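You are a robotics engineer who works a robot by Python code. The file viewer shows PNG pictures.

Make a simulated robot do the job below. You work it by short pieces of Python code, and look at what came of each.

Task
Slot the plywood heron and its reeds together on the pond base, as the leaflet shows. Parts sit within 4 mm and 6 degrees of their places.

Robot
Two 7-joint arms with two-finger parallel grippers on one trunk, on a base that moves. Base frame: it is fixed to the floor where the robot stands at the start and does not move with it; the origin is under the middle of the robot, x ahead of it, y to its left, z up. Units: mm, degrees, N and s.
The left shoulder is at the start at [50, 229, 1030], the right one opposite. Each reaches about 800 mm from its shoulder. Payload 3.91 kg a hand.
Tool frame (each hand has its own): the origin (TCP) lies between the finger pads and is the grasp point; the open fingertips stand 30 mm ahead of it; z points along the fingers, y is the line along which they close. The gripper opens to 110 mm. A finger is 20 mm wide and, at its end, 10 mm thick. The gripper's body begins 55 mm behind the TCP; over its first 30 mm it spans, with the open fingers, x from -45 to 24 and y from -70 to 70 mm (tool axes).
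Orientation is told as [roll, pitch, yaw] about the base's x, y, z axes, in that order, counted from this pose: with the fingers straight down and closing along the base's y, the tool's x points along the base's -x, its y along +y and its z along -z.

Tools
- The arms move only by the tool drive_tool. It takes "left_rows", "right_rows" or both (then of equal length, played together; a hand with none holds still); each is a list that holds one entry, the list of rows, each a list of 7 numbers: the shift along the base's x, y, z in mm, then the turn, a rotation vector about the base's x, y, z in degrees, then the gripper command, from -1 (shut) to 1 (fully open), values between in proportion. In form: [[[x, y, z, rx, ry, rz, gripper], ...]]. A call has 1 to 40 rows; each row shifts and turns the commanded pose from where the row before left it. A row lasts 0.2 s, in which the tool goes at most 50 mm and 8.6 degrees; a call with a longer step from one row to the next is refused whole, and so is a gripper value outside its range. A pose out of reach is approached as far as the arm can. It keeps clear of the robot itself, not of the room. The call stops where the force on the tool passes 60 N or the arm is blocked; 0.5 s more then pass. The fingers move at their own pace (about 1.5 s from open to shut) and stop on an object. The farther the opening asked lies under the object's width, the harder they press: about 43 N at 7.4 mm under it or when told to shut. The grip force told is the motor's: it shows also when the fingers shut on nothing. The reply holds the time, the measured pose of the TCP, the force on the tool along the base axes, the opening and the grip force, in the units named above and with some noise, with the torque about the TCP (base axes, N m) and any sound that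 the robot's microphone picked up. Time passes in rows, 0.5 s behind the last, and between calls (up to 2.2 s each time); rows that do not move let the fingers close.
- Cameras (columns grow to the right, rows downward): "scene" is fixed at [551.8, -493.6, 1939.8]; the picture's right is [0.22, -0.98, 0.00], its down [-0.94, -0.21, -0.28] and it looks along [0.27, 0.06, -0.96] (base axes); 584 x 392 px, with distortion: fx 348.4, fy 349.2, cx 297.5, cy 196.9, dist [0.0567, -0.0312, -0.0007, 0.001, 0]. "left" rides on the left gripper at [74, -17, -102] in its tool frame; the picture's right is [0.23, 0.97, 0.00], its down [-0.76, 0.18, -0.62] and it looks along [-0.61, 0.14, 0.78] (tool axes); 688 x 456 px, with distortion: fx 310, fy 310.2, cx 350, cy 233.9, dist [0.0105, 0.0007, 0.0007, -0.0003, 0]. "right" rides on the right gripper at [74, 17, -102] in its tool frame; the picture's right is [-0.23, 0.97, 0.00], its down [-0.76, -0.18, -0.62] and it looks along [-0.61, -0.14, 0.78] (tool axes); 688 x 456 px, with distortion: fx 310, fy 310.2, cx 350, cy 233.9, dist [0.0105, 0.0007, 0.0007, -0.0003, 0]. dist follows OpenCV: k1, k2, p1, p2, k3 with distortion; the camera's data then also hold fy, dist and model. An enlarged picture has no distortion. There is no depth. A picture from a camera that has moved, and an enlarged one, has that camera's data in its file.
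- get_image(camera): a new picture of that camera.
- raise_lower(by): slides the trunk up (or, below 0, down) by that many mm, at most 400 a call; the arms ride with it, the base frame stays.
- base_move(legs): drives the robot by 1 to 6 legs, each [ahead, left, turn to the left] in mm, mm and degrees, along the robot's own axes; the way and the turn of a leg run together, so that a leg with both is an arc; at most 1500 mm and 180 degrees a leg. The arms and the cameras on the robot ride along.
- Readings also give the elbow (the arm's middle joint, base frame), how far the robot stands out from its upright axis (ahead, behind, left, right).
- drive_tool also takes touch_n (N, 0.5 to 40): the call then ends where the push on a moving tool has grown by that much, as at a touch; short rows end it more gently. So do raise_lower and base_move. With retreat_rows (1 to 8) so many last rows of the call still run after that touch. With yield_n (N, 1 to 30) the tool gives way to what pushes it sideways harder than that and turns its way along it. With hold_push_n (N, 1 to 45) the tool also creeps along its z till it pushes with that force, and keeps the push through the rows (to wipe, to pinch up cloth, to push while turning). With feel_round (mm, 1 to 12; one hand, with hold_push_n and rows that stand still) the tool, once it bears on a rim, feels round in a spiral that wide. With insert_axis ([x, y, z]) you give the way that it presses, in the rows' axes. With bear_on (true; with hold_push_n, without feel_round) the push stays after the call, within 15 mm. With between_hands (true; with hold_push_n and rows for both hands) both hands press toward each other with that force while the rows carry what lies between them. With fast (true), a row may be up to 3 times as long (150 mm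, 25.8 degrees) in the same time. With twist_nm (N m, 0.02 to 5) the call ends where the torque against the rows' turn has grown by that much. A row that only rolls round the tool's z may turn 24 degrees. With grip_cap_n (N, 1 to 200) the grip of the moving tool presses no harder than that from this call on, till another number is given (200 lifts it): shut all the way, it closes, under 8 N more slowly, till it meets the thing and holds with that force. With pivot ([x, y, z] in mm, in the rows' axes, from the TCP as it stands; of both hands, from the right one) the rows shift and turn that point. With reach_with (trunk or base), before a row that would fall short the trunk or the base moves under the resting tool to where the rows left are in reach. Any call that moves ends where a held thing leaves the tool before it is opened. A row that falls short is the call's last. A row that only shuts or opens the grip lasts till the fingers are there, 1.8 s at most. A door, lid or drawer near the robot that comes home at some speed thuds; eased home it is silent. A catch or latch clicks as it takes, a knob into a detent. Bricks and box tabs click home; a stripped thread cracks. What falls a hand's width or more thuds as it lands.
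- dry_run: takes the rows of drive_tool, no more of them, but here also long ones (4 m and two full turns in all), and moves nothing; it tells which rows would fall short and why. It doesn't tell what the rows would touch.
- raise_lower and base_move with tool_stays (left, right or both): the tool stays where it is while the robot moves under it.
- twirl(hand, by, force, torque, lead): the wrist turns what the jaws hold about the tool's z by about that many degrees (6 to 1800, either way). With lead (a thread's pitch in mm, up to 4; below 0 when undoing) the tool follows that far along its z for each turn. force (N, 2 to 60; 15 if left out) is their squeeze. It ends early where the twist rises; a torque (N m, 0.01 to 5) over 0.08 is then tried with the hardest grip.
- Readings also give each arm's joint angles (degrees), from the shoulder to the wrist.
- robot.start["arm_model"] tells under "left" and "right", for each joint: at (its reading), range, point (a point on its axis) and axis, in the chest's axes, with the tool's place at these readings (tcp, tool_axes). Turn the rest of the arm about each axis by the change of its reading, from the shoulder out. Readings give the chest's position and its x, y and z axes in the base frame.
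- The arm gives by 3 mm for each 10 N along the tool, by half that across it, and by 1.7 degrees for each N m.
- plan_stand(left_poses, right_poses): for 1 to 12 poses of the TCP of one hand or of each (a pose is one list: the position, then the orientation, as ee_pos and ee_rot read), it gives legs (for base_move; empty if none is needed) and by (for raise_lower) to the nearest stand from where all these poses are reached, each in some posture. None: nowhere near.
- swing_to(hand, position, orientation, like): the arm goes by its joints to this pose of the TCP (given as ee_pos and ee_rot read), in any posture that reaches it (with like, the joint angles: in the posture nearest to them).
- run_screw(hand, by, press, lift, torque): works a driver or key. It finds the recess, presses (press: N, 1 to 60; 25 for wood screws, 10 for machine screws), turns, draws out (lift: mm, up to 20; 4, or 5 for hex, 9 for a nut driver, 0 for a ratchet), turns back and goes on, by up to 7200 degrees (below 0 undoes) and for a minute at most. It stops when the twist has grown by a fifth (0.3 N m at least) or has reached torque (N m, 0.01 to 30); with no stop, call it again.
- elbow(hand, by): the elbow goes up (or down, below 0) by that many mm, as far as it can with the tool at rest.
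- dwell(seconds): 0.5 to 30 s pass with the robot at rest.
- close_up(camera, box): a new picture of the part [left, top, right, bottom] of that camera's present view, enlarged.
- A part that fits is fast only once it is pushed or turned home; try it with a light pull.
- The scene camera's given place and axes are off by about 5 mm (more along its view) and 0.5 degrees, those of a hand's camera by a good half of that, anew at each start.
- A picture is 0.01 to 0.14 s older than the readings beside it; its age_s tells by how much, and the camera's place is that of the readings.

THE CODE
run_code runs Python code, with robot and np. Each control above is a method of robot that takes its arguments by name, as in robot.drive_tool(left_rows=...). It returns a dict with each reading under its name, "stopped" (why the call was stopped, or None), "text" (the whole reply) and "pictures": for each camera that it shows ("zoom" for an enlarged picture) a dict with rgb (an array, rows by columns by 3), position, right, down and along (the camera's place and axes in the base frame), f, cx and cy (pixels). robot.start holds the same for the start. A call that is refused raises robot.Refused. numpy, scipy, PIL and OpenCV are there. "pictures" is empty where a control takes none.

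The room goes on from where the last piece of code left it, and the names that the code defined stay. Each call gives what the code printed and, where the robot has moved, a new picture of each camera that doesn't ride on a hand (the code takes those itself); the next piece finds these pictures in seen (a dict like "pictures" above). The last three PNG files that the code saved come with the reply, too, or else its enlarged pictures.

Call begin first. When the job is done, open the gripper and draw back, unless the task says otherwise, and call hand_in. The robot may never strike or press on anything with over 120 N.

Request:
begin()

```text
The code runs in /workdir/runs/start0.
time: 0.0
left_ee_pos: [447.6, 44.7, 1167.4]
left_ee_rot: [0.0, 0.0, 0.0]
left_ft_force: [0.0, -0.7, -0.9]
left_torque: [0.0, 0.0, 0.0]
left_grip_width: 110.2
left_grasp_force: 0.0
left_joint angles: [127.9, 10.0, -87.0, 60.7, -59.9, 115.2, -121.4]
left_elbow: [291.5, 259.9, 1221.7]
right_ee_pos: [347.4, -331.7, 1202.6]
right_ee_rot: [0.1, 0.0, 0.0]
right_ft_force: [0.5, 0.2, 0.4]
right_torque: [-0.03, 0.02, 0.0]
right_grip_width: 109.7
right_grasp_force: 0.2
right_joint angles: [-10.0, 134.7, 43.5, 84.1, -43.8, 115.2, -153.2]
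right_elbow: [103.1, -440.5, 1251.0]
trunk travel left (down, up): [-250.0, 253.0]
robot x, y, heading: [-3.0, -3.4, 0.2]
stands out: [494.0, 295.0, 327.0, 512.0]
chest position: [-0.8, 1.2, 1029.8]
chest axes: [[1.0, 0.0, 0.0], [0.0, 1.0, 0.0], [0.0, 0.0, 1.0]]
at 0 s; pictures: scene
```

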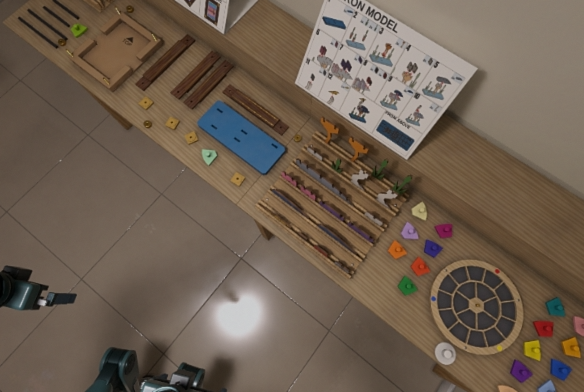

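```python
from PIL import Image
import cv2
print(robot.start.keys())
print(robot.start['arm_model'])
def save(p,name):
    Image.fromarray(p['rgb']).save(name)
r=robot.close_up(camera='scene',box=[290,0,485,165]); save(r['pictures']['zoom'],'leaf.png'); print(r['text']); print({k:v for k,v in r['pictures']['zoom'].items() if k!='rgb'}, r['pictures']['zoom']['rgb'].shape)
r=robot.close_up(camera='scene',box=[245,105,425,285]); save(r['pictures']['zoom'],'racks.png')
r=robot.close_up(camera='scene',box=[180,75,310,195]); save(r['pictures']['zoom'],'base.png')
```

```text
dict_keys(['stopped', 'text', 'time', 'left_ee_pos', 'left_ee_rot', 'left_ft_force', 'left_torque', 'left_grip_width', 'left_grasp_force', 'left_joint angles', 'left_elbow', 'right_ee_pos', 'right_ee_rot', 'right_ft_force', 'right_torque', 'right_grip_width', 'right_grasp_force', 'right_joint angles', 'right_elbow', 'trunk travel left (down, up)', 'robot x, y, heading', 'stands out', 'chest position', 'chest axes', 'pictures', 'arm_model'])
{'left': {'at': [127.91, 10.01, -86.96, 60.71, -59.94, 115.16, -121.44], 'range': [[-66.0, 170.0], [-23.0, 147.0], [-147.0, 147.0], [2.0, 144.0], [-164.0, 164.0], [-115.0, 115.0], [-172.0, 172.0]], 'point': [[50.0, 164.6, 0.0], [50.0, 229.0, 0.0], [122.3, 245.2, 56.3], [293.0, 263.2, 190.5], [350.7, 201.7, 240.5], [446.8, 44.1, 327.3], [446.9, 44.1, 272.3]], 'axis': [[0.0, -1.0, 0.0], [-0.6144, 0.0, 0.789], [-0.777, -0.1738, -0.6051], [0.6208, -0.0523, -0.7822], [-0.4711, 0.7726, -0.4256], [0.8533, 0.5214, 0.002], [-0.0019, -0.0007, 1.0]], 'slides': [False, False, False, False, False, False, False], 'tcp': [447.2, 44.2, 137.3], 'tool_axes': [[-1.0, 0.0002, -0.0019], [0.0002, 1.0, 0.0007], [0.0019, 0.0007, -1.0]]}, 'right': {'at': [-10.02, 134.71, 43.5, 84.06, -43.8, 115.16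, -153.2], 'range': [[-66.0, 170.0], [-23.0, 147.0], [-147.0, 147.0], [2.0, 144.0], [-164.0, 164.0], [-115.0, 115.0], [-172.0, 172.0]], 'point': [[50.0, -164.6, 0.0], [50.0, -229.0, 0.0], [61.4, -295.1, 64.4], [103.9, -439.6, 221.9], [182.3, -415.6, 275.8], [347.1, -332.3, 362.5], [347.0, -332.2, 307.5]], 'axis': [[0.0, -1.0, 0.0], [-0.9847, 0.0, 0.174], [0.1224, -0.7106, 0.6928], [-0.5882, 0.5104, 0.6274], [0.8078, 0.4081, 0.4253], [-0.4515, 0.8923, 0.0013], [-0.0005, 0.0013, -1.0]], 'slides': [False, False, False, False, False, False, False], 'tcp': [347.0, -332.1, 172.5], 'tool_axes': [[-1.0, -0.0007, 0.0005], [-0.0007, 1.0, 0.0013], [-0.0005, 0.0013, -1.0]]}}
2.41 times; it has an f, cx and cy of its own
{'position': array([ 551.8, -493.6, 1939.8]), 'right': array([ 0.219 , -0.9757,  0.    ]), 'down': array([-0.9369, -0.2102, -0.2794]), 'along': array([ 0.2726,  0.0612, -0.9602]), 'f': 840.9, 'cx': 78.1, 'cy': 466.8, 'age_s': 0.064} (391, 584, 3)
at 0 s; pictures: leaf.png, racks.png, base.png
```

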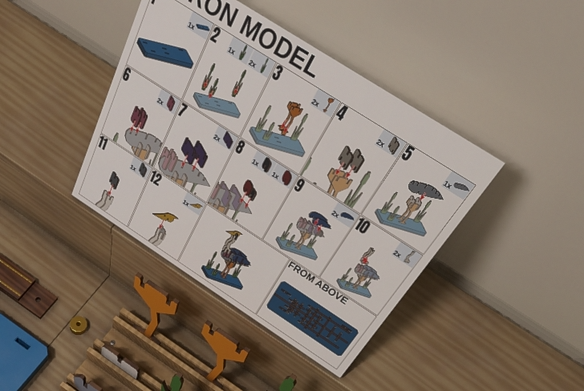

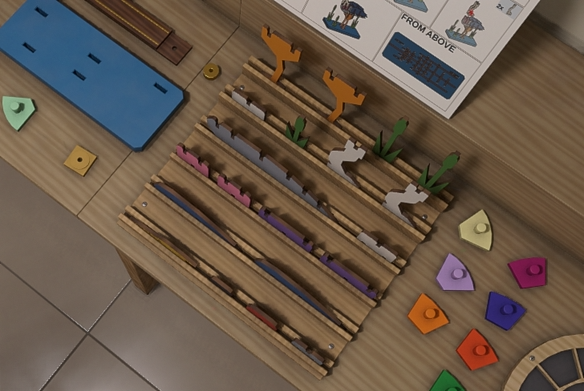

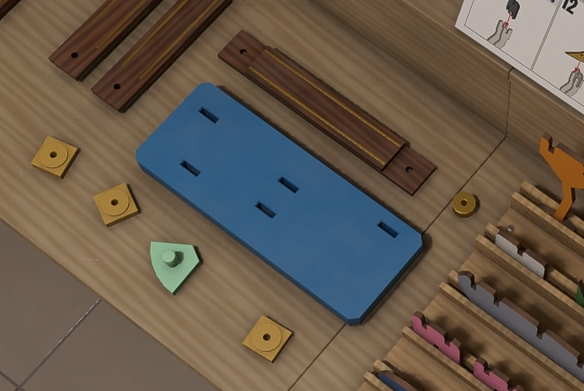

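```python
from scipy.spatial.transform import Rotation as Rot
np.set_printoptions(precision=1,suppress=True,linewidth=160)
def ray(p,u,v):
    if 'dist' in p and p['dist'] is not None:
        K=np.array([[p['f'],0,p['cx']],[0,p.get('fy',p['f']),p['cy']],[0,0,1.]])
        x,y=cv2.undistortPoints(np.array([[[u,v]]],float),K,np.array(p['dist'],float))[0,0]
    else:
        x=(u-p['cx'])/p['f'];y=(v-p['cy'])/p.get('fy',p['f'])
    d=np.array(p['right'])*x+np.array(p['down'])*y+np.array(p['along'])
    return np.array(p['position'],float),d/np.linalg.norm(d)
def onz(p,u,v,z):
    o,d=ray(p,u,v); return o+d*(z-o[2])/d[2]
S0=robot.start['pictures']['scene']
print({k:v for k,v in S0.items() if k!='rgb'})
for n,uv in dict(base=(241,137),rack=(330,200),e1=(60,65),e2=(255,221),e3=(430,360),leafL=(296,83),leafR=(408,158),rk1=(256,205),rk2=(352,279),rk3=(405,200),rk4=(312,133)).items():
    print(n,onz(S0,*uv,750),onz(S0,*uv,850))
for c in ['left','right']:
    r=robot.get_image(camera=c); save(r['pictures'][c],c+'.png'); print({k:v for k,v in r['pictures'][c].items() if k!='rgb'})
```

```text
{'position': array([ 551.8, -493.6, 1939.8]), 'right': array([ 0.2, -1. ,  0. ]), 'down': array([-0.9, -0.2, -0.3]), 'along': array([ 0.3,  0.1, -1. ]), 'f': 348.4, 'cx': 297.5, 'cy': 196.9, 'fy': 349.2, 'dist': array([ 0.1, -0. , -0. ,  0. ,  0. ]), 'model': 'radial', 'age_s': 0.064}
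base [1070.  -161.1  750. ] [1026.4 -189.1  850. ]
rack [ 903.7 -532.7  750. ] [ 874.1 -529.4  850. ]
e1 [1207.6  603.8  750. ] [1152.5  511.5  850. ]
e2 [ 772.  -292.4  750. ] [ 753.5 -309.3  850. ]
e3 [ 468.3 -931.1  750. ] [ 475.4 -894.3  850. ]
leafL [1338.9 -310.8  750. ] [1272.8 -326.2  850. ]
leafR [1121.8 -778.9  750. ] [1073.9 -754.9  850. ]
rk1 [ 828.5 -281.3  750. ] [ 805.2 -299.1  850. ]
rk2 [ 653.1 -655.9  750. ] [ 644.6 -642.3  850. ]
rk3 [ 961.4 -790.1  750. ] [ 927.  -765.2  850. ]
rk4 [1144.2 -416.3  750. ] [1094.4 -422.8  850. ]
{'position': array([ 373.3,   27.5, 1269.6]), 'right': array([-0.2,  1. ,  0. ]), 'down': array([0.8, 0.2, 0.6]), 'along': array([ 0.6,  0.1, -0.8]), 'f': 310.0, 'cx': 350.0, 'cy': 233.9, 'fy': 310.2, 'dist': array([ 0.,  0.,  0., -0.,  0.]), 'model': 'radial', 'age_s': 0.04}
{'position': array([ 274.3, -314.2, 1304.8]), 'right': array([0.2, 1. , 0. ]), 'down': array([ 0.8, -0.2,  0.6]), 'along': array([ 0.6, -0.1, -0.8]), 'f': 310.0, 'cx': 350.0, 'cy': 233.9, 'fy': 310.2, 'dist': array([ 0.,  0.,  0., -0.,  0.]), 'model': 'radial', 'age_s': 0.025}
at 0 s; pictures: left.png, right.png
```

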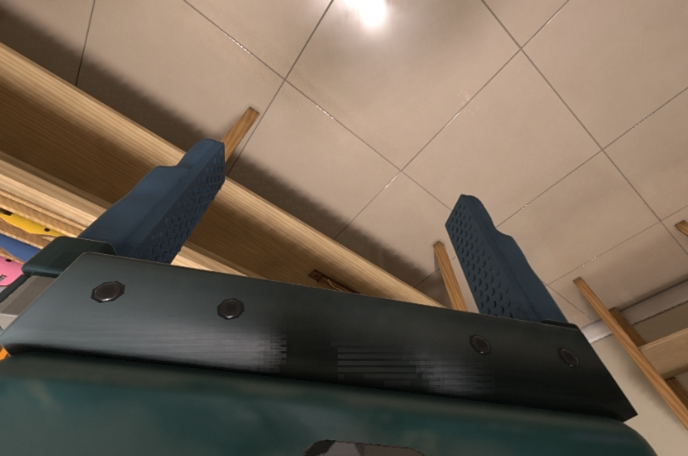

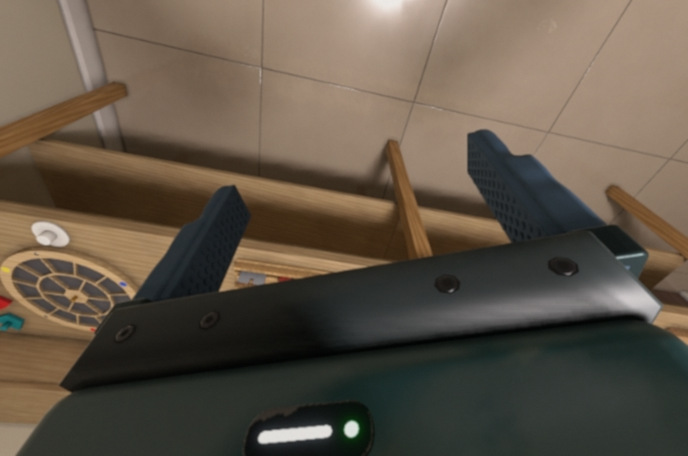

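```python
import time
np.set_printoptions(precision=2,suppress=True,linewidth=160)
def tri(*obs):
    A=np.zeros((3,3));b=np.zeros(3);R=[]
    for p,u,v in obs:
        o,d=ray(p,u,v);M=np.eye(3)-np.outer(d,d);A+=M;b+=M@o;R.append((M,o))
    X=np.linalg.solve(A,b)
    return X,[round(float(np.linalg.norm(M@(X-o))),2) for M,o in R]
R0=r['pictures']['right']
print(tri((S0,478,306),(R0,77,298)))
print(tri((S0,445,353),(R0,48,233)))
r=robot.close_up(camera='scene',box=[0,240,260,392]); save(r['pictures']['zoom'],'z.png')
print(robot.plan_stand(left_poses=[[1050,-170,900,0,0,-26]],right_poses=[[1000,-650,900,0,0,64]]))
```

```text
(array([  651.98, -1007.92,   862.05]), [1.63, 1.63])
(array([ 499.31, -936.18,  849.25]), [4.32, 4.32])
{'stopped': None, 'text': 'legs: [[525.0, -150.0, 0.0]]\nby: 0.0', 'legs': [[525.0, -150.0, 0.0]], 'by': 0.0, 'pictures': {}}
at 0 s; pictures: scene, z.png
```

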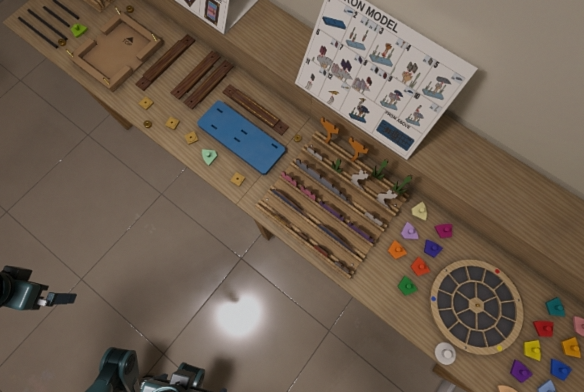

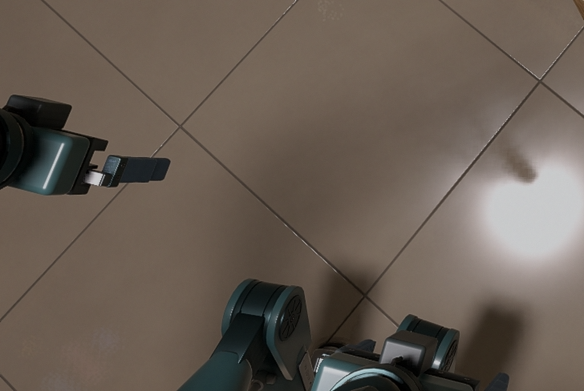

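```python
r=robot.base_move(legs=[[0,0,-25.9],[385,50,0]]); print(r['text'])
```

```text
time: 3.8
left_ee_pos: [784.7, -278.9, 1168.7]
left_ee_rot: [0.0, -0.1, -26.2]
left_ft_force: [-0.7, 0.1, 1.3]
left_torque: [0.02, -0.01, 0.02]
left_grip_width: 110.2
left_grasp_force: 0.1
left_joint angles: [127.9, 10.0, -86.9, 60.7, -59.9, 115.2, -121.4]
left_elbow: [741.6, -10.0, 1222.8]
right_ee_pos: [528.6, -572.3, 1203.0]
right_ee_rot: [0.1, 0.0, -26.1]
right_ft_force: [0.3, 0.3, -0.1]
right_torque: [0.01, -0.01, -0.01]
right_grip_width: 109.7
right_grasp_force: 0.1
right_joint angles: [-10.0, 134.7, 43.5, 84.0, -43.8, 115.2, -153.2]
right_elbow: [264.8, -563.7, 1253.5]
trunk travel left (down, up): [-250.0, 253.0]
robot x, y, heading: [364.5, -119.2, -25.9]
stands out: [493.0, 295.0, 327.0, 512.0]
chest position: [364.1, -122.5, 1029.9]
chest axes: [[0.8978, -0.4404, 0.0005], [0.4404, 0.8978, 0.0001], [-0.0005, 0.0001, 1.0]]
at 4 s; pictures: scene
```

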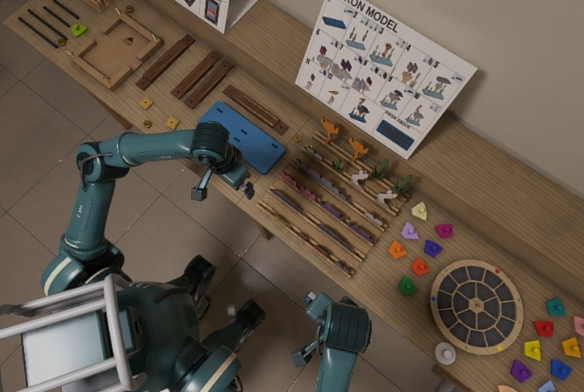

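```python
TH=np.radians(-25.7)
RT=Rot.from_euler('z',TH).as_matrix()   # table->base
R0t=np.diag([-1.,1,-1])
def T(p): return RT.T@np.array(p,float)
def B(p): return RT@np.array(p,float)
def camT(p):
    q=dict(p)
    for k in ['position','right','down','along']: q[k]=T(p[k])
    return q
st={}
def upd(r):
    for k,v in r.items():
        if k not in('pictures','text'): st[k]=v
    return r
upd(r)
def pose(h):
    return T(st[h+'_ee_pos']), RT.T@Rot.from_euler('xyz',st[h+'_ee_rot'],degrees=True).as_matrix()@R0t
def ori(roll=0,pitch=0,yaw=0): return Rot.from_euler('xyz',[roll,pitch,yaw],degrees=True).as_matrix()@R0t
def eul(R): return Rot.from_matrix(R@R0t.T).as_euler('xyz',degrees=True)
def show(h):
    p,R=pose(h); print(h,'pos',p,'rot',eul(R),'F',T(st[h+'_ft_force']),'w',st[h+'_grip_width'],'gf',st[h+'_grasp_force'],'q',st[h+'_joint angles'],'stop',st['stopped'])
S1=camT(seen['scene'])
for uv,z in [((207,258),200),((207,258),100),((262,310),200),((262,310),100),((268,238),0),((130,128),0)]:
    print(uv,z,onz(S1,*uv,z))
print(T([364.5,-119.2,0]))
r=robot.close_up(camera='scene',box=[130,200,330,392]); save(r['pictures']['zoom'],'z.png')
show('left');show('right')
```

```text
(207, 258) 200 [585.98 264.32 200.  ]
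(207, 258) 100 [578.78 291.32 100.  ]
(262, 310) 200 [ 567.96 -104.46  200.  ]
(262, 310) 100 [559.72 -98.65 100.  ]
(268, 238) 0 [863.67 125.93   0.  ]
(130, 128) 0 [ 863.05 1212.46   -0.  ]
[380.13  50.66   0.  ]
left pos [ 828.02   88.98 1168.7 ] rot [ 0.  -0.1 -0.5] F [-0.67 -0.21  1.3 ] w 110.2 gf 0.1 q [127.9, 10.0, -86.9, 60.7, -59.9, 115.2, -121.4] stop None
right pos [ 724.49 -286.45 1203.  ] rot [ 0.1  0.  -0.4] F [ 0.14  0.4  -0.1 ] w 109.7 gf 0.1 q [-10.0, 134.7, 43.5, 84.0, -43.8, 115.2, -153.2] stop None
at 4 s; pictures: z.png
```

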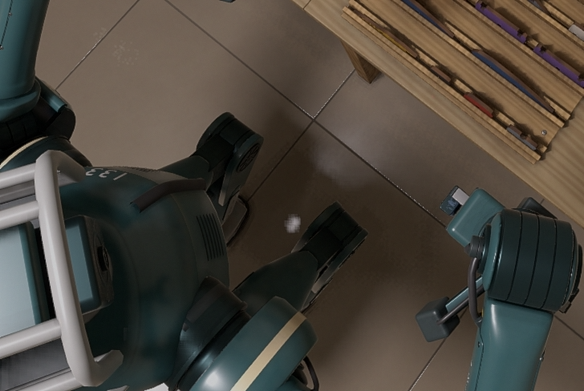

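```python
G={'left':1.0,'right':1.0}
def rows_for(p0,R0,p1,R1,g,step=40,rstep=7.5,n=None):
    dp=B(np.array(p1,float)-p0); rv=B(Rot.from_matrix(R1@R0.T).as_rotvec(degrees=True))
    if n is None: n=int(max(1,np.ceil(np.linalg.norm(dp)/step),np.ceil(np.linalg.norm(rv)/rstep)))
    return [[*map(float,dp/n),*map(float,rv/n),float(g)] for i in range(n)]
def drive(h,rows,**kw):
    r=upd(robot.drive_tool(**{h+'_rows':[rows]},**kw)); 
    if r['stopped']: print('STOPPED',r['stopped'])
    return r
def move(h,p1=None,R1=None,g=None,step=40,rstep=7.5,**kw):
    p0,R0=pose(h)
    if p1 is None:p1=p0
    if R1 is None:R1=R0
    if g is not None: G[h]=g
    rows=rows_for(p0,R0,p1,R1,G[h],step,rstep)
    for i in range(0,len(rows),40):
        r=drive(h,rows[i:i+40],**kw)
        if r['stopped']:break
    return r
def dry(h,p1,R1):
    p0,R0=pose(h)
    rows=rows_for(p0,R0,p1,R1,G[h],60,12)
    return robot.dry_run(**{h+'_rows':[rows]})['text']
def img(c,name=None):
    r=robot.get_image(camera=c); p=camT(r['pictures'][c])
    if name: save(p,name)
    return p
def zoom(c,box,name=None):
    r=robot.close_up(camera=c,box=[int(x) for x in box]); p=camT(r['pictures']['zoom'])
    if name: save(p,name)
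    return p
def proj(p,X):
    X=np.atleast_2d(np.array(X,float))-p['position']
    c=np.stack([X@p['right'],X@p['down'],X@p['along']],1)
    if p.get('dist') is not None:
        K=np.array([[p['f'],0,p['cx']],[0,p.get('fy',p['f']),p['cy']],[0,0,1.]])
        return cv2.projectPoints(c,np.zeros(3),np.zeros(3),K,np.array(p['dist'],float))[0][:,0]
    return np.stack([c[:,0]/c[:,2]*p['f']+p['cx'],c[:,1]/c[:,2]*p.get('fy',p['f'])+p['cy']],1)
upd(robot.raise_lower(by=100))
r=upd(robot.base_move(legs=[[130,0,0]])); print(r['text'])
print(dry('left',[1060,60,1200],ori(0,-45,0)))
```

```text
time: 7.2
left_ee_pos: [900.7, -336.0, 1267.7]
left_ee_rot: [0.0, -0.1, -26.2]
left_ft_force: [0.4, -0.1, -0.5]
left_torque: [0.03, 0.01, 0.01]
left_grip_width: 110.2
left_grasp_force: 0.0
left_joint angles: [127.8, 10.0, -86.8, 60.8, -60.0, 115.2, -121.4]
left_elbow: [857.5, -73.6, 1318.3]
right_ee_pos: [643.6, -629.3, 1303.7]
right_ee_rot: [0.1, 0.1, -26.2]
right_ft_force: [-1.0, -0.7, -0.7]
right_torque: [-0.01, 0.02, -0.01]
right_grip_width: 109.7
right_grasp_force: 0.1
right_joint angles: [-9.9, 134.7, 43.3, 84.1, -43.7, 115.1, -153.2]
right_elbow: [376.0, -619.3, 1351.5]
trunk travel left (down, up): [-350.0, 153.0]
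robot x, y, heading: [481.2, -177.7, -25.9]
stands out: [494.0, 295.0, 327.0, 512.0]
chest position: [479.2, -178.0, 1129.9]
chest axes: [[0.8972, -0.4415, -0.0006], [0.4415, 0.8972, 0.0], [0.0005, -0.0003, 1.0]]
every row is in reach
at 7 s; pictures: scene
```

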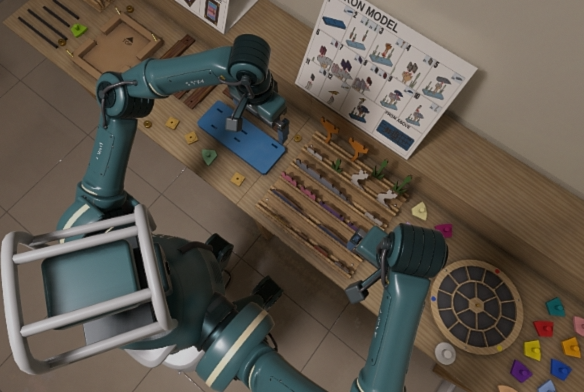

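```python
move('left',[1080,60,1180],ori(0,-45,0)); show('left')
L1=img('left'); Image.fromarray(L1['rgb'][::-1,::-1]).save('l.png')
```

```text
left pos [1076.66   59.38 1180.2 ] rot [  0.4 -45.1  -0.4] F [ 0.08 -0.4   0.  ] w 110.2 gf 0.0 q [125.1, 14.2, -102.8, 85.4, -98.9, 74.6, -106.3] stop None
at 9 s; pictures: scene, l.png
```

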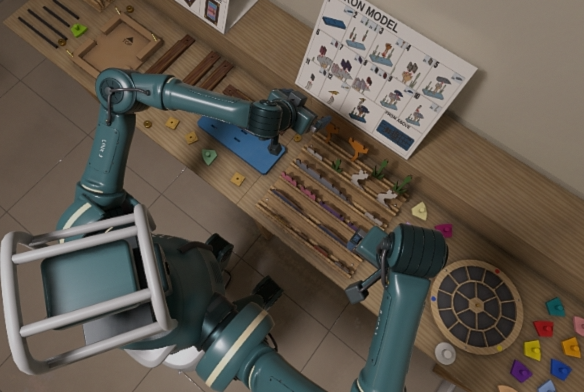

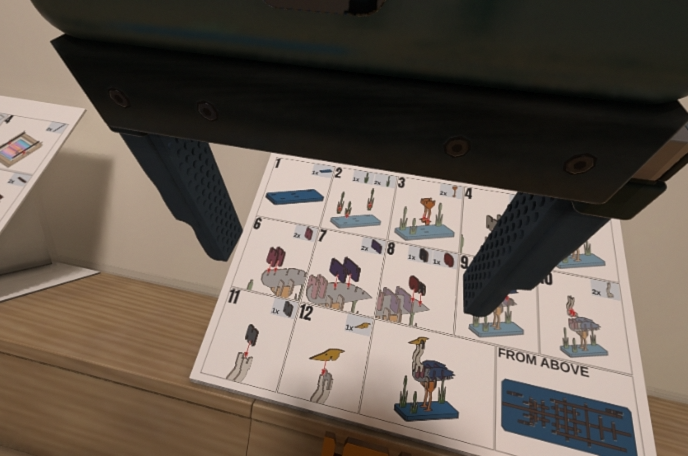

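```python
def zr(c,box,name=None,up=1.5):
    # box in the 180-degree rotated picture
    l,t,r_,b=box
    p=zoom(c,[688-r_,456-b,688-l,456-t])
    if name:
        im=Image.fromarray(p['rgb'][::-1,::-1]); im=im.resize((int(im.width*up),int(im.height*up)),Image.LANCZOS); im.save(name)
    return p
p=zr('left',[255,150,400,246],'a.png');print(p['f'],p['rgb'].shape)
p=zr('left',[335,165,480,261],'b.png')
p=zr('left',[230,212,390,318],'c.png')
```

```text
1462.3 (452, 688, 3)
at 9 s; pictures: a.png, b.png, c.png
```

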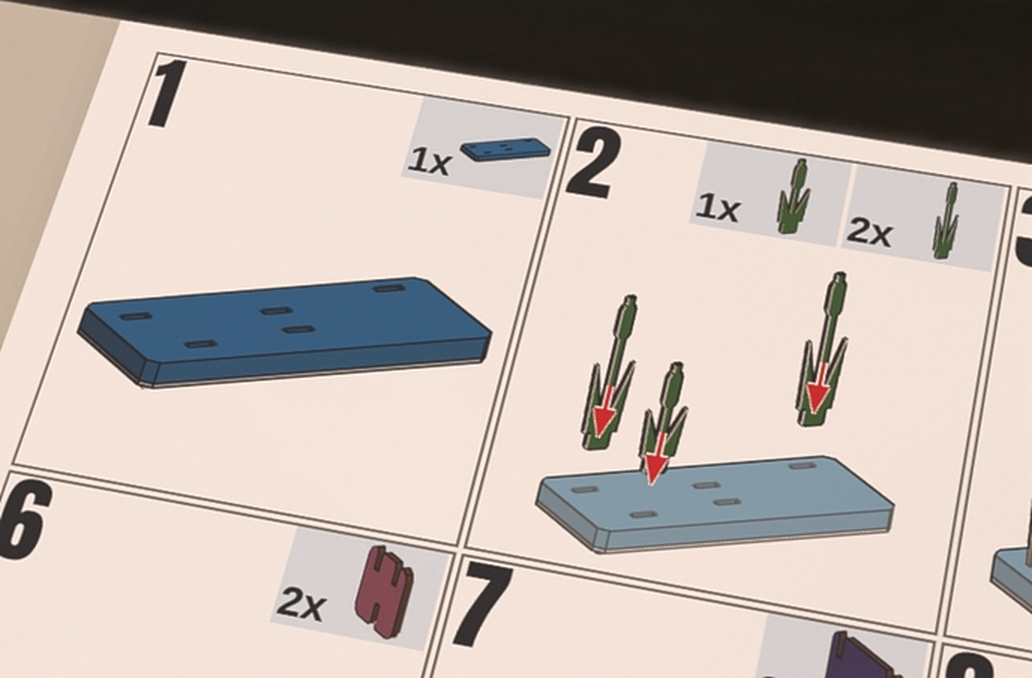

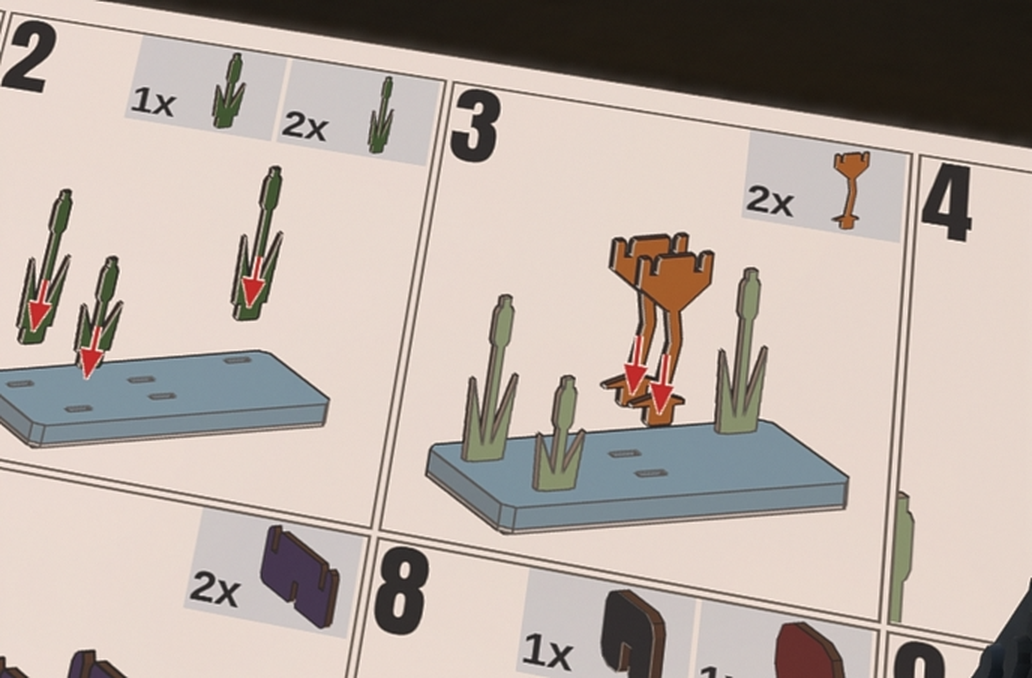

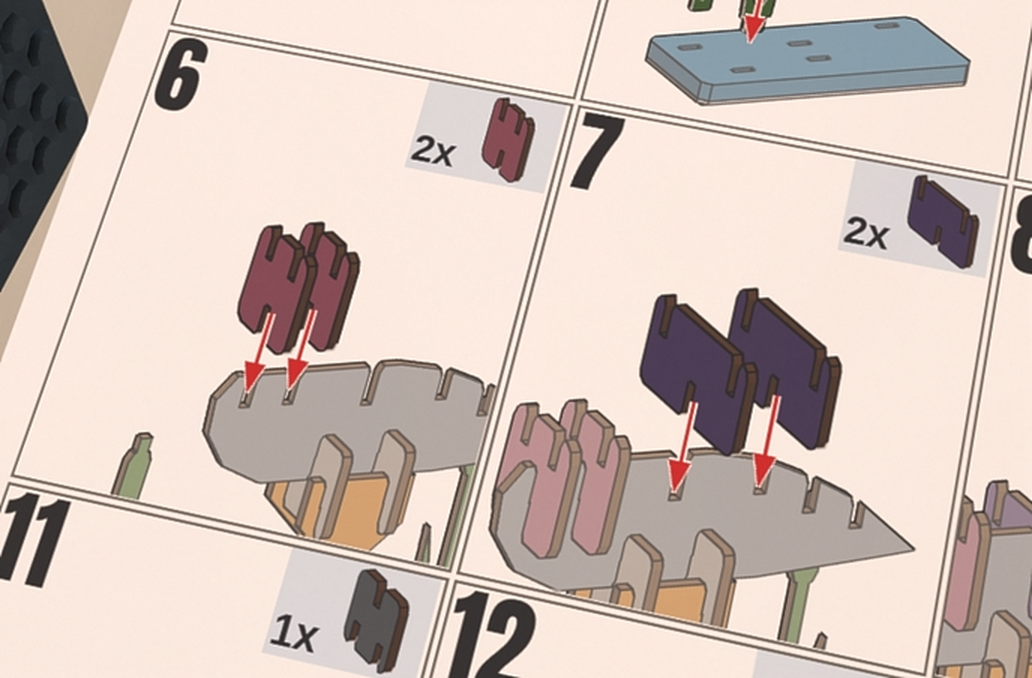

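```python
p=zr('left',[355,232,490,332],'a.png')
p=zr('left',[195,285,385,415],'b.png')
p=zr('left',[350,320,505,440],'c.png')
```

```text
at 9 s; pictures: a.png, b.png, c.png
```

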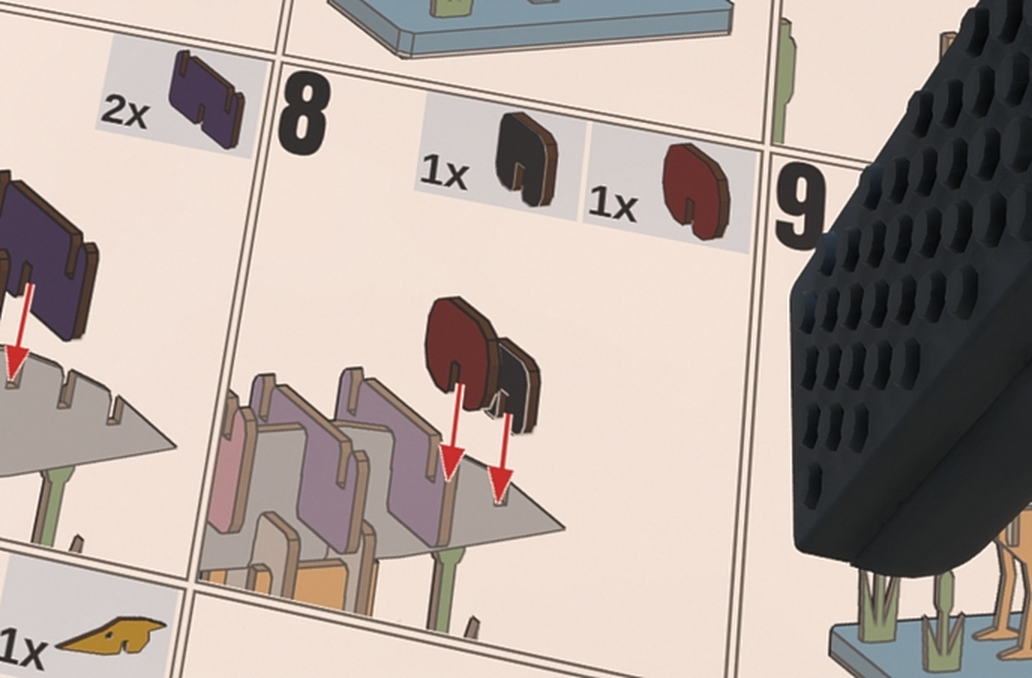

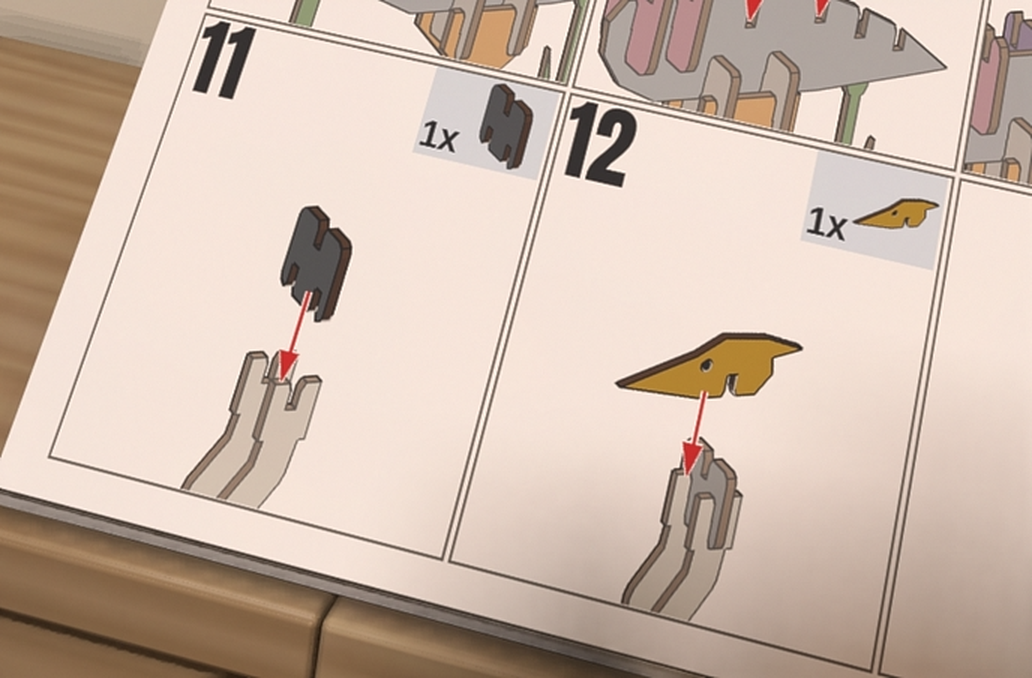

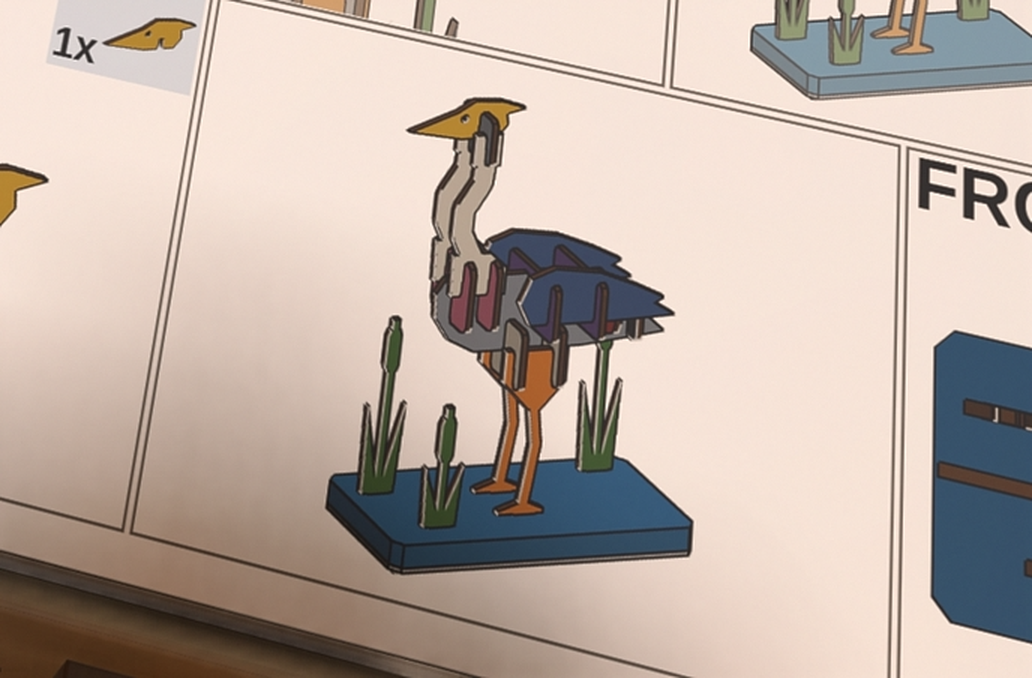

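```python
p=zr('left',[490,345,650,456],'c.png')
move('left',[1085,-30,1190],ori(0,-50,-10)); show('left')
L2=img('left'); Image.fromarray(L2['rgb'][::-1,::-1]).save('l.png')
```

```text
left pos [1086.43  -31.03 1189.1 ] rot [ -0.3 -50.1  -9.7] F [ 0.45 -0.01  0.3 ] w 110.2 gf 0.0 q [122.5, 3.1, -100.5, 75.4, -102.3, 68.0, -110.8] stop None
at 10 s; pictures: scene, c.png, l.png
```

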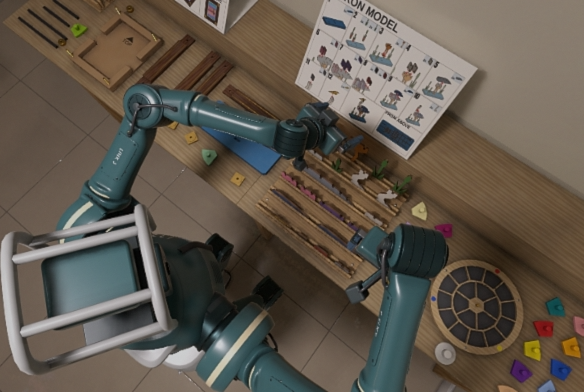

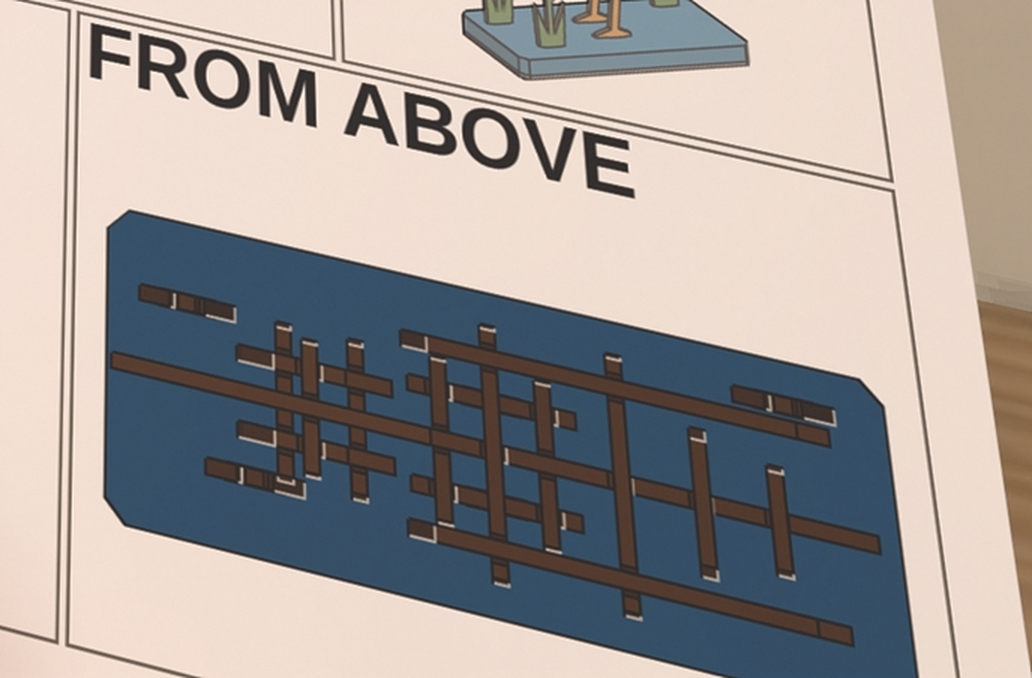

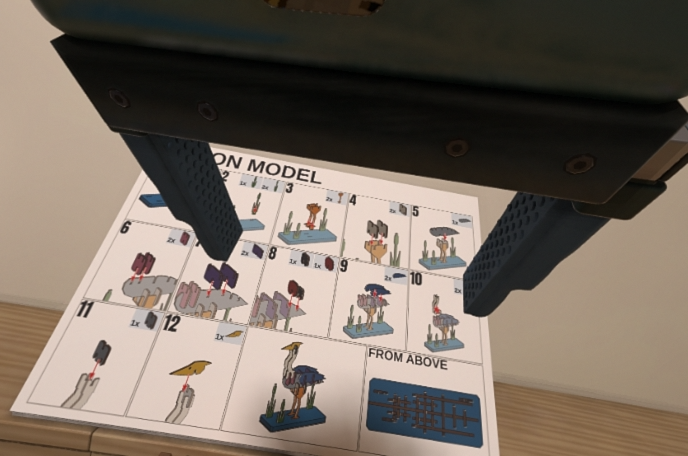

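```python
p=zr('left',[340,190,480,280],'a.png')
p=zr('left',[330,255,485,365],'b.png')
PL=zr('left',[355,365,495,456],'c.png')
```

```text
at 10 s; pictures: a.png, b.png, c.png
```

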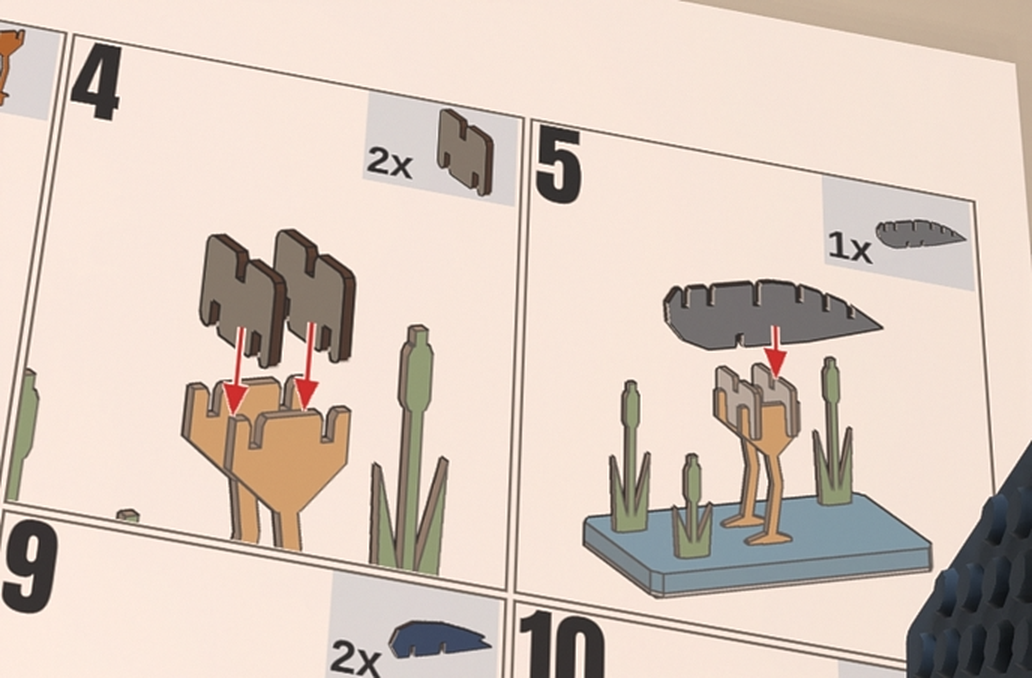

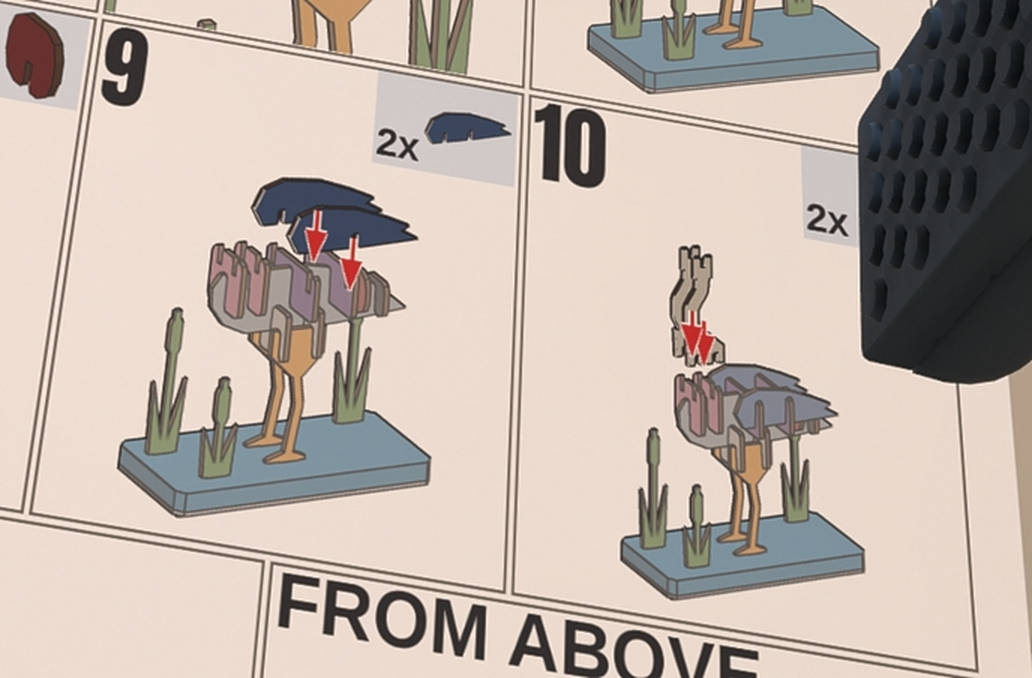

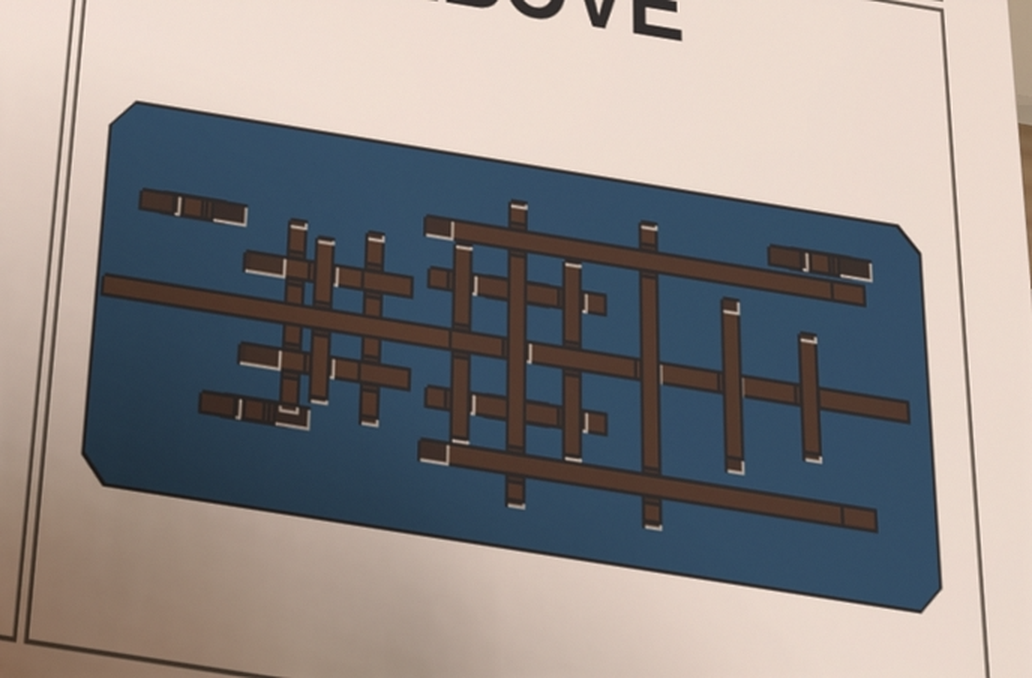

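```python
def view(name=None,c='left'):
    p=img(c)
    if name: Image.fromarray(p['rgb'][::-1,::-1]).resize((1032,684),Image.LANCZOS).save(name)
    return p
move('right',[800,-420,1250],ori(0,0,0)); show('right')
move('left',[900,-80,1110],ori(0,-20,0)); show('left')
L3=view('l.png')
```

```text
right pos [ 798.06 -420.4  1248.8 ] rot [0.2 0.3 0.2] F [-0.39  0.59  0.3 ] w 109.7 gf 0.0 q [13.7, 122.2, 14.2, 90.4, -54.6, 115.5, -171.9] stop None
left pos [ 900.67  -79.03 1110.9 ] rot [  0.3 -20.   -0.1] F [-0.08  0.85 -0.5 ] w 110.2 gf 0.2 q [121.7, -6.1, -91.9, 84.9, -78.1, 88.4, -88.9] stop None
at 13 s; pictures: scene, l.png
```

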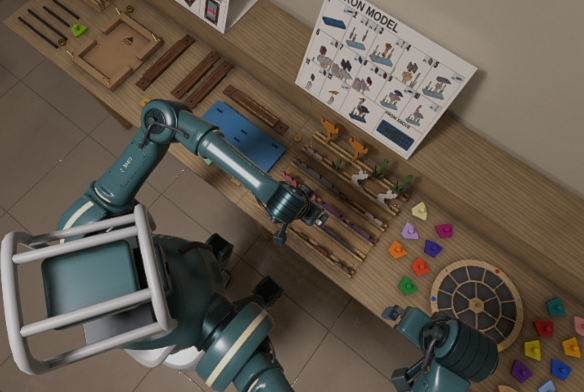

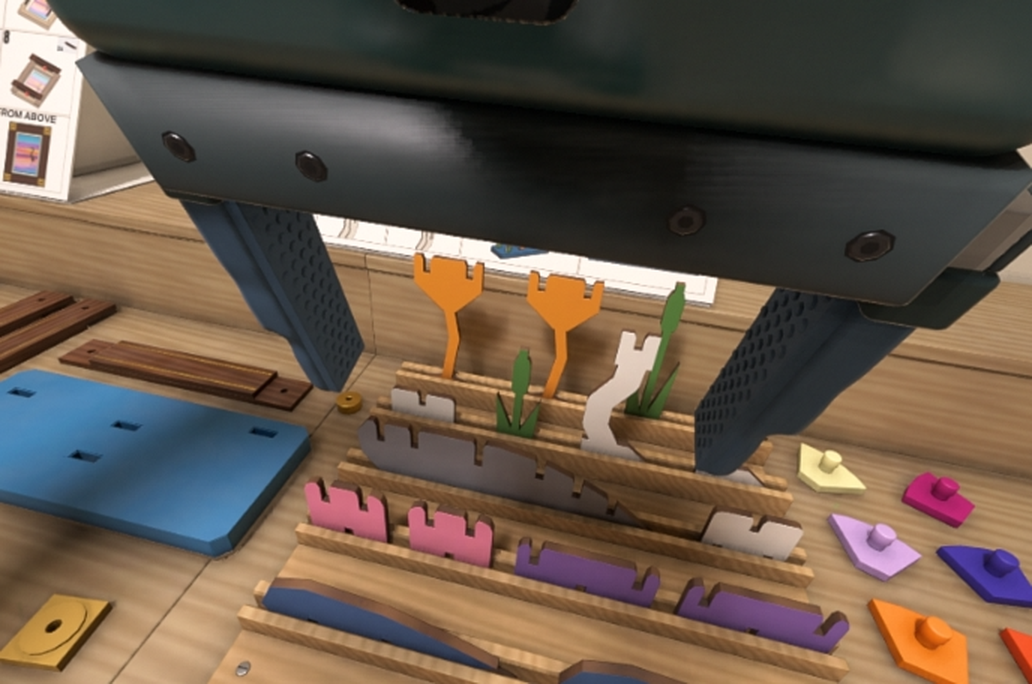

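```python
t0=time.time()
P=[]
for i in range(6):
    upd(robot.dwell(seconds=0.5)); p,R=pose('left'); P.append([*p,*eul(R)])
print(np.array(P))
def snap(c):
    r=robot.get_image(camera=c); p=camT(r['pictures'][c]); return p,r
p,r=snap('left'); print(r.keys(), r['text'])
for tgt,o in [([900,100,1100],ori(0,0,0)),([950,250,1080],ori(0,0,30)),([1000,180,1080],ori(0,0,90)),([1000,0,1100],ori(0,0,90)),([1000,100,1100],ori(0,0,150))]:
    print(tgt,dry('left',tgt,o))
print(time.time()-t0)
```

```text
[[ 900.63  -78.5  1111.9     0.1   -20.     -0.1 ]
 [ 900.86  -78.5  1112.      0.1   -20.     -0.1 ]
 [ 900.86  -78.5  1112.      0.2   -20.     -0.1 ]
 [ 900.86  -78.5  1112.      0.1   -19.9    -0.1 ]
 [ 900.77  -78.54 1112.      0.2   -19.9    -0.1 ]
 [ 900.77  -78.54 1112.      0.2   -19.9    -0.1 ]]
dict_keys(['stopped', 'text', 'taken', 'pictures']) taken
[900, 100, 1100] every row is in reach
[950, 250, 1080] every row is in reach
[1000, 180, 1080] every row is in reach
[1000, 0, 1100] every row is in reach
[1000, 100, 1100] every row is in reach
4.398617267608643
at 16 s; pictures: scene
```

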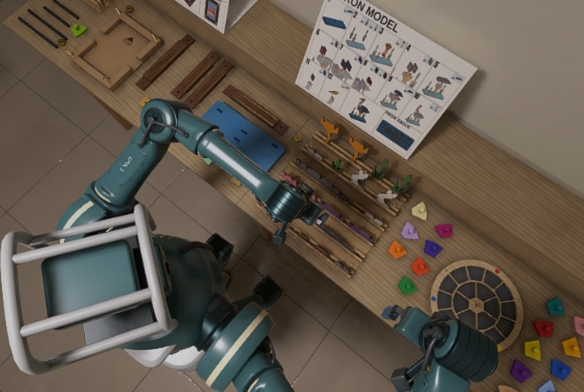

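```python
def settle(s=0.8): return upd(robot.dwell(seconds=s))
def shot(c,tiles=True):
    settle()
    v={'full':img(c),'pose':pose(c),'c':c}
    if tiles: v['tiles']=[zoom(c,b) for b in ([0,0,344,228],[344,0,688,228],[172,60,516,288])]
    return v
CAL={'left':[],'right':[]}
for tgt,o in [([900,100,1060],ori(0,0,0)),([930,250,1030],ori(0,0,0)),([950,280,1030],ori(0,20,-15)),([930,200,1030],ori(0,-10,45)),([1000,200,1030],ori(0,0,90)),([1000,300,1000],ori(15,0,90)),([1050,220,1040],ori(0,0,135)),([1050,280,1040],ori(0,10,170)),([1000,130,1060],ori(0,-15,90))]:
    d=dry('left',tgt,o)
    if 'every row' not in d: print(tgt,d); continue
    move('left',tgt,o); CAL['left'].append(shot('left')); show('left')
def sheet(ims,name,cols=3,w=516):
    ims=[cv2.resize(i,(w,int(i.shape[0]*w/i.shape[1])),interpolation=cv2.INTER_AREA) for i in ims]
    h=max(i.shape[0] for i in ims); rows=(len(ims)+cols-1)//cols
    o=np.zeros((rows*h,cols*w,3),np.uint8)
    for k,i in enumerate(ims): o[k//cols*h:k//cols*h+i.shape[0],k%cols*w:k%cols*w+w]=i
    Image.fromarray(o).save(name)
sheet([np.ascontiguousarray(v['full']['rgb'][::-1,::-1]) for v in CAL['left']],'s.png')
```

```text
left pos [ 901.     99.46 1057.4 ] rot [ 0.2 -0.2  0.1] F [ 0.98 -0.42  0.6 ] w 110.2 gf 0.0 q [111.7, 26.0, -93.3, 105.8, -69.8, 90.8, -100.1] stop None
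left pos [ 928.65  251.61 1030.2 ] rot [-0.2  0.1  0. ] F [ 0.54  0.04 -0.7 ] w 110.2 gf 0.1 q [109.6, 50.6, -97.4, 110.8, -75.5, 92.9, -119.8] stop None
left pos [ 950.24  277.09 1031.8 ] rot [ -0.  20. -15.] F [ 0.4  -0.14  0.2 ] w 110.2 gf 0.0 q [105.7, 42.4, -98.5, 90.0, -67.1, 109.0, -145.4] stop None
left pos [ 929.76  200.42 1028.6 ] rot [-0.1 -9.9 44.9] F [0.86 0.52 0.4 ] w 110.2 gf 0.1 q [115.0, 39.4, -103.3, 113.2, -80.1, 89.7, -63.5] stop None
left pos [1001.72  200.1  1030.4 ] rot [ 0.   0.1 90.2] F [0.4  0.08 0.3 ] w 110.2 gf 0.1 q [111.8, 34.6, -104.4, 91.2, -72.2, 88.0, -35.3] stop None
left pos [997.62 299.23 999.4 ] rot [15.2 -0.1 89.8] F [ 0.36 -0.05  0.9 ] w 110.2 gf 0.1 q [106.6, 41.7, -106.4, 80.8, -67.9, 99.0, -52.3] stop None
left pos [1051.19  220.91 1041.3 ] rot [ -0.2   0.1 135. ] F [ 0.13 -0.05  0.2 ] w 110.2 gf 0.0 q [112.4, 30.4, -107.9, 76.9, -70.1, 88.6, -1.3] stop None
left pos [1048.69  280.52 1038.2 ] rot [  0.    9.9 170. ] F [0.14 0.18 0.3 ] w 110.2 gf 0.0 q [117.4, 42.7, -113.0, 88.1, -75.3, 78.8, 32.0] stop None
left pos [ 999.89  129.41 1060.8 ] rot [ -0.  -15.1  90.4] F [ 0.   0.  -0.3] w 110.2 gf 0.1 q [116.0, 14.5, -107.0, 79.5, -70.7, 98.8, -29.3] stop None
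at 38 s; pictures: scene, s.png
```

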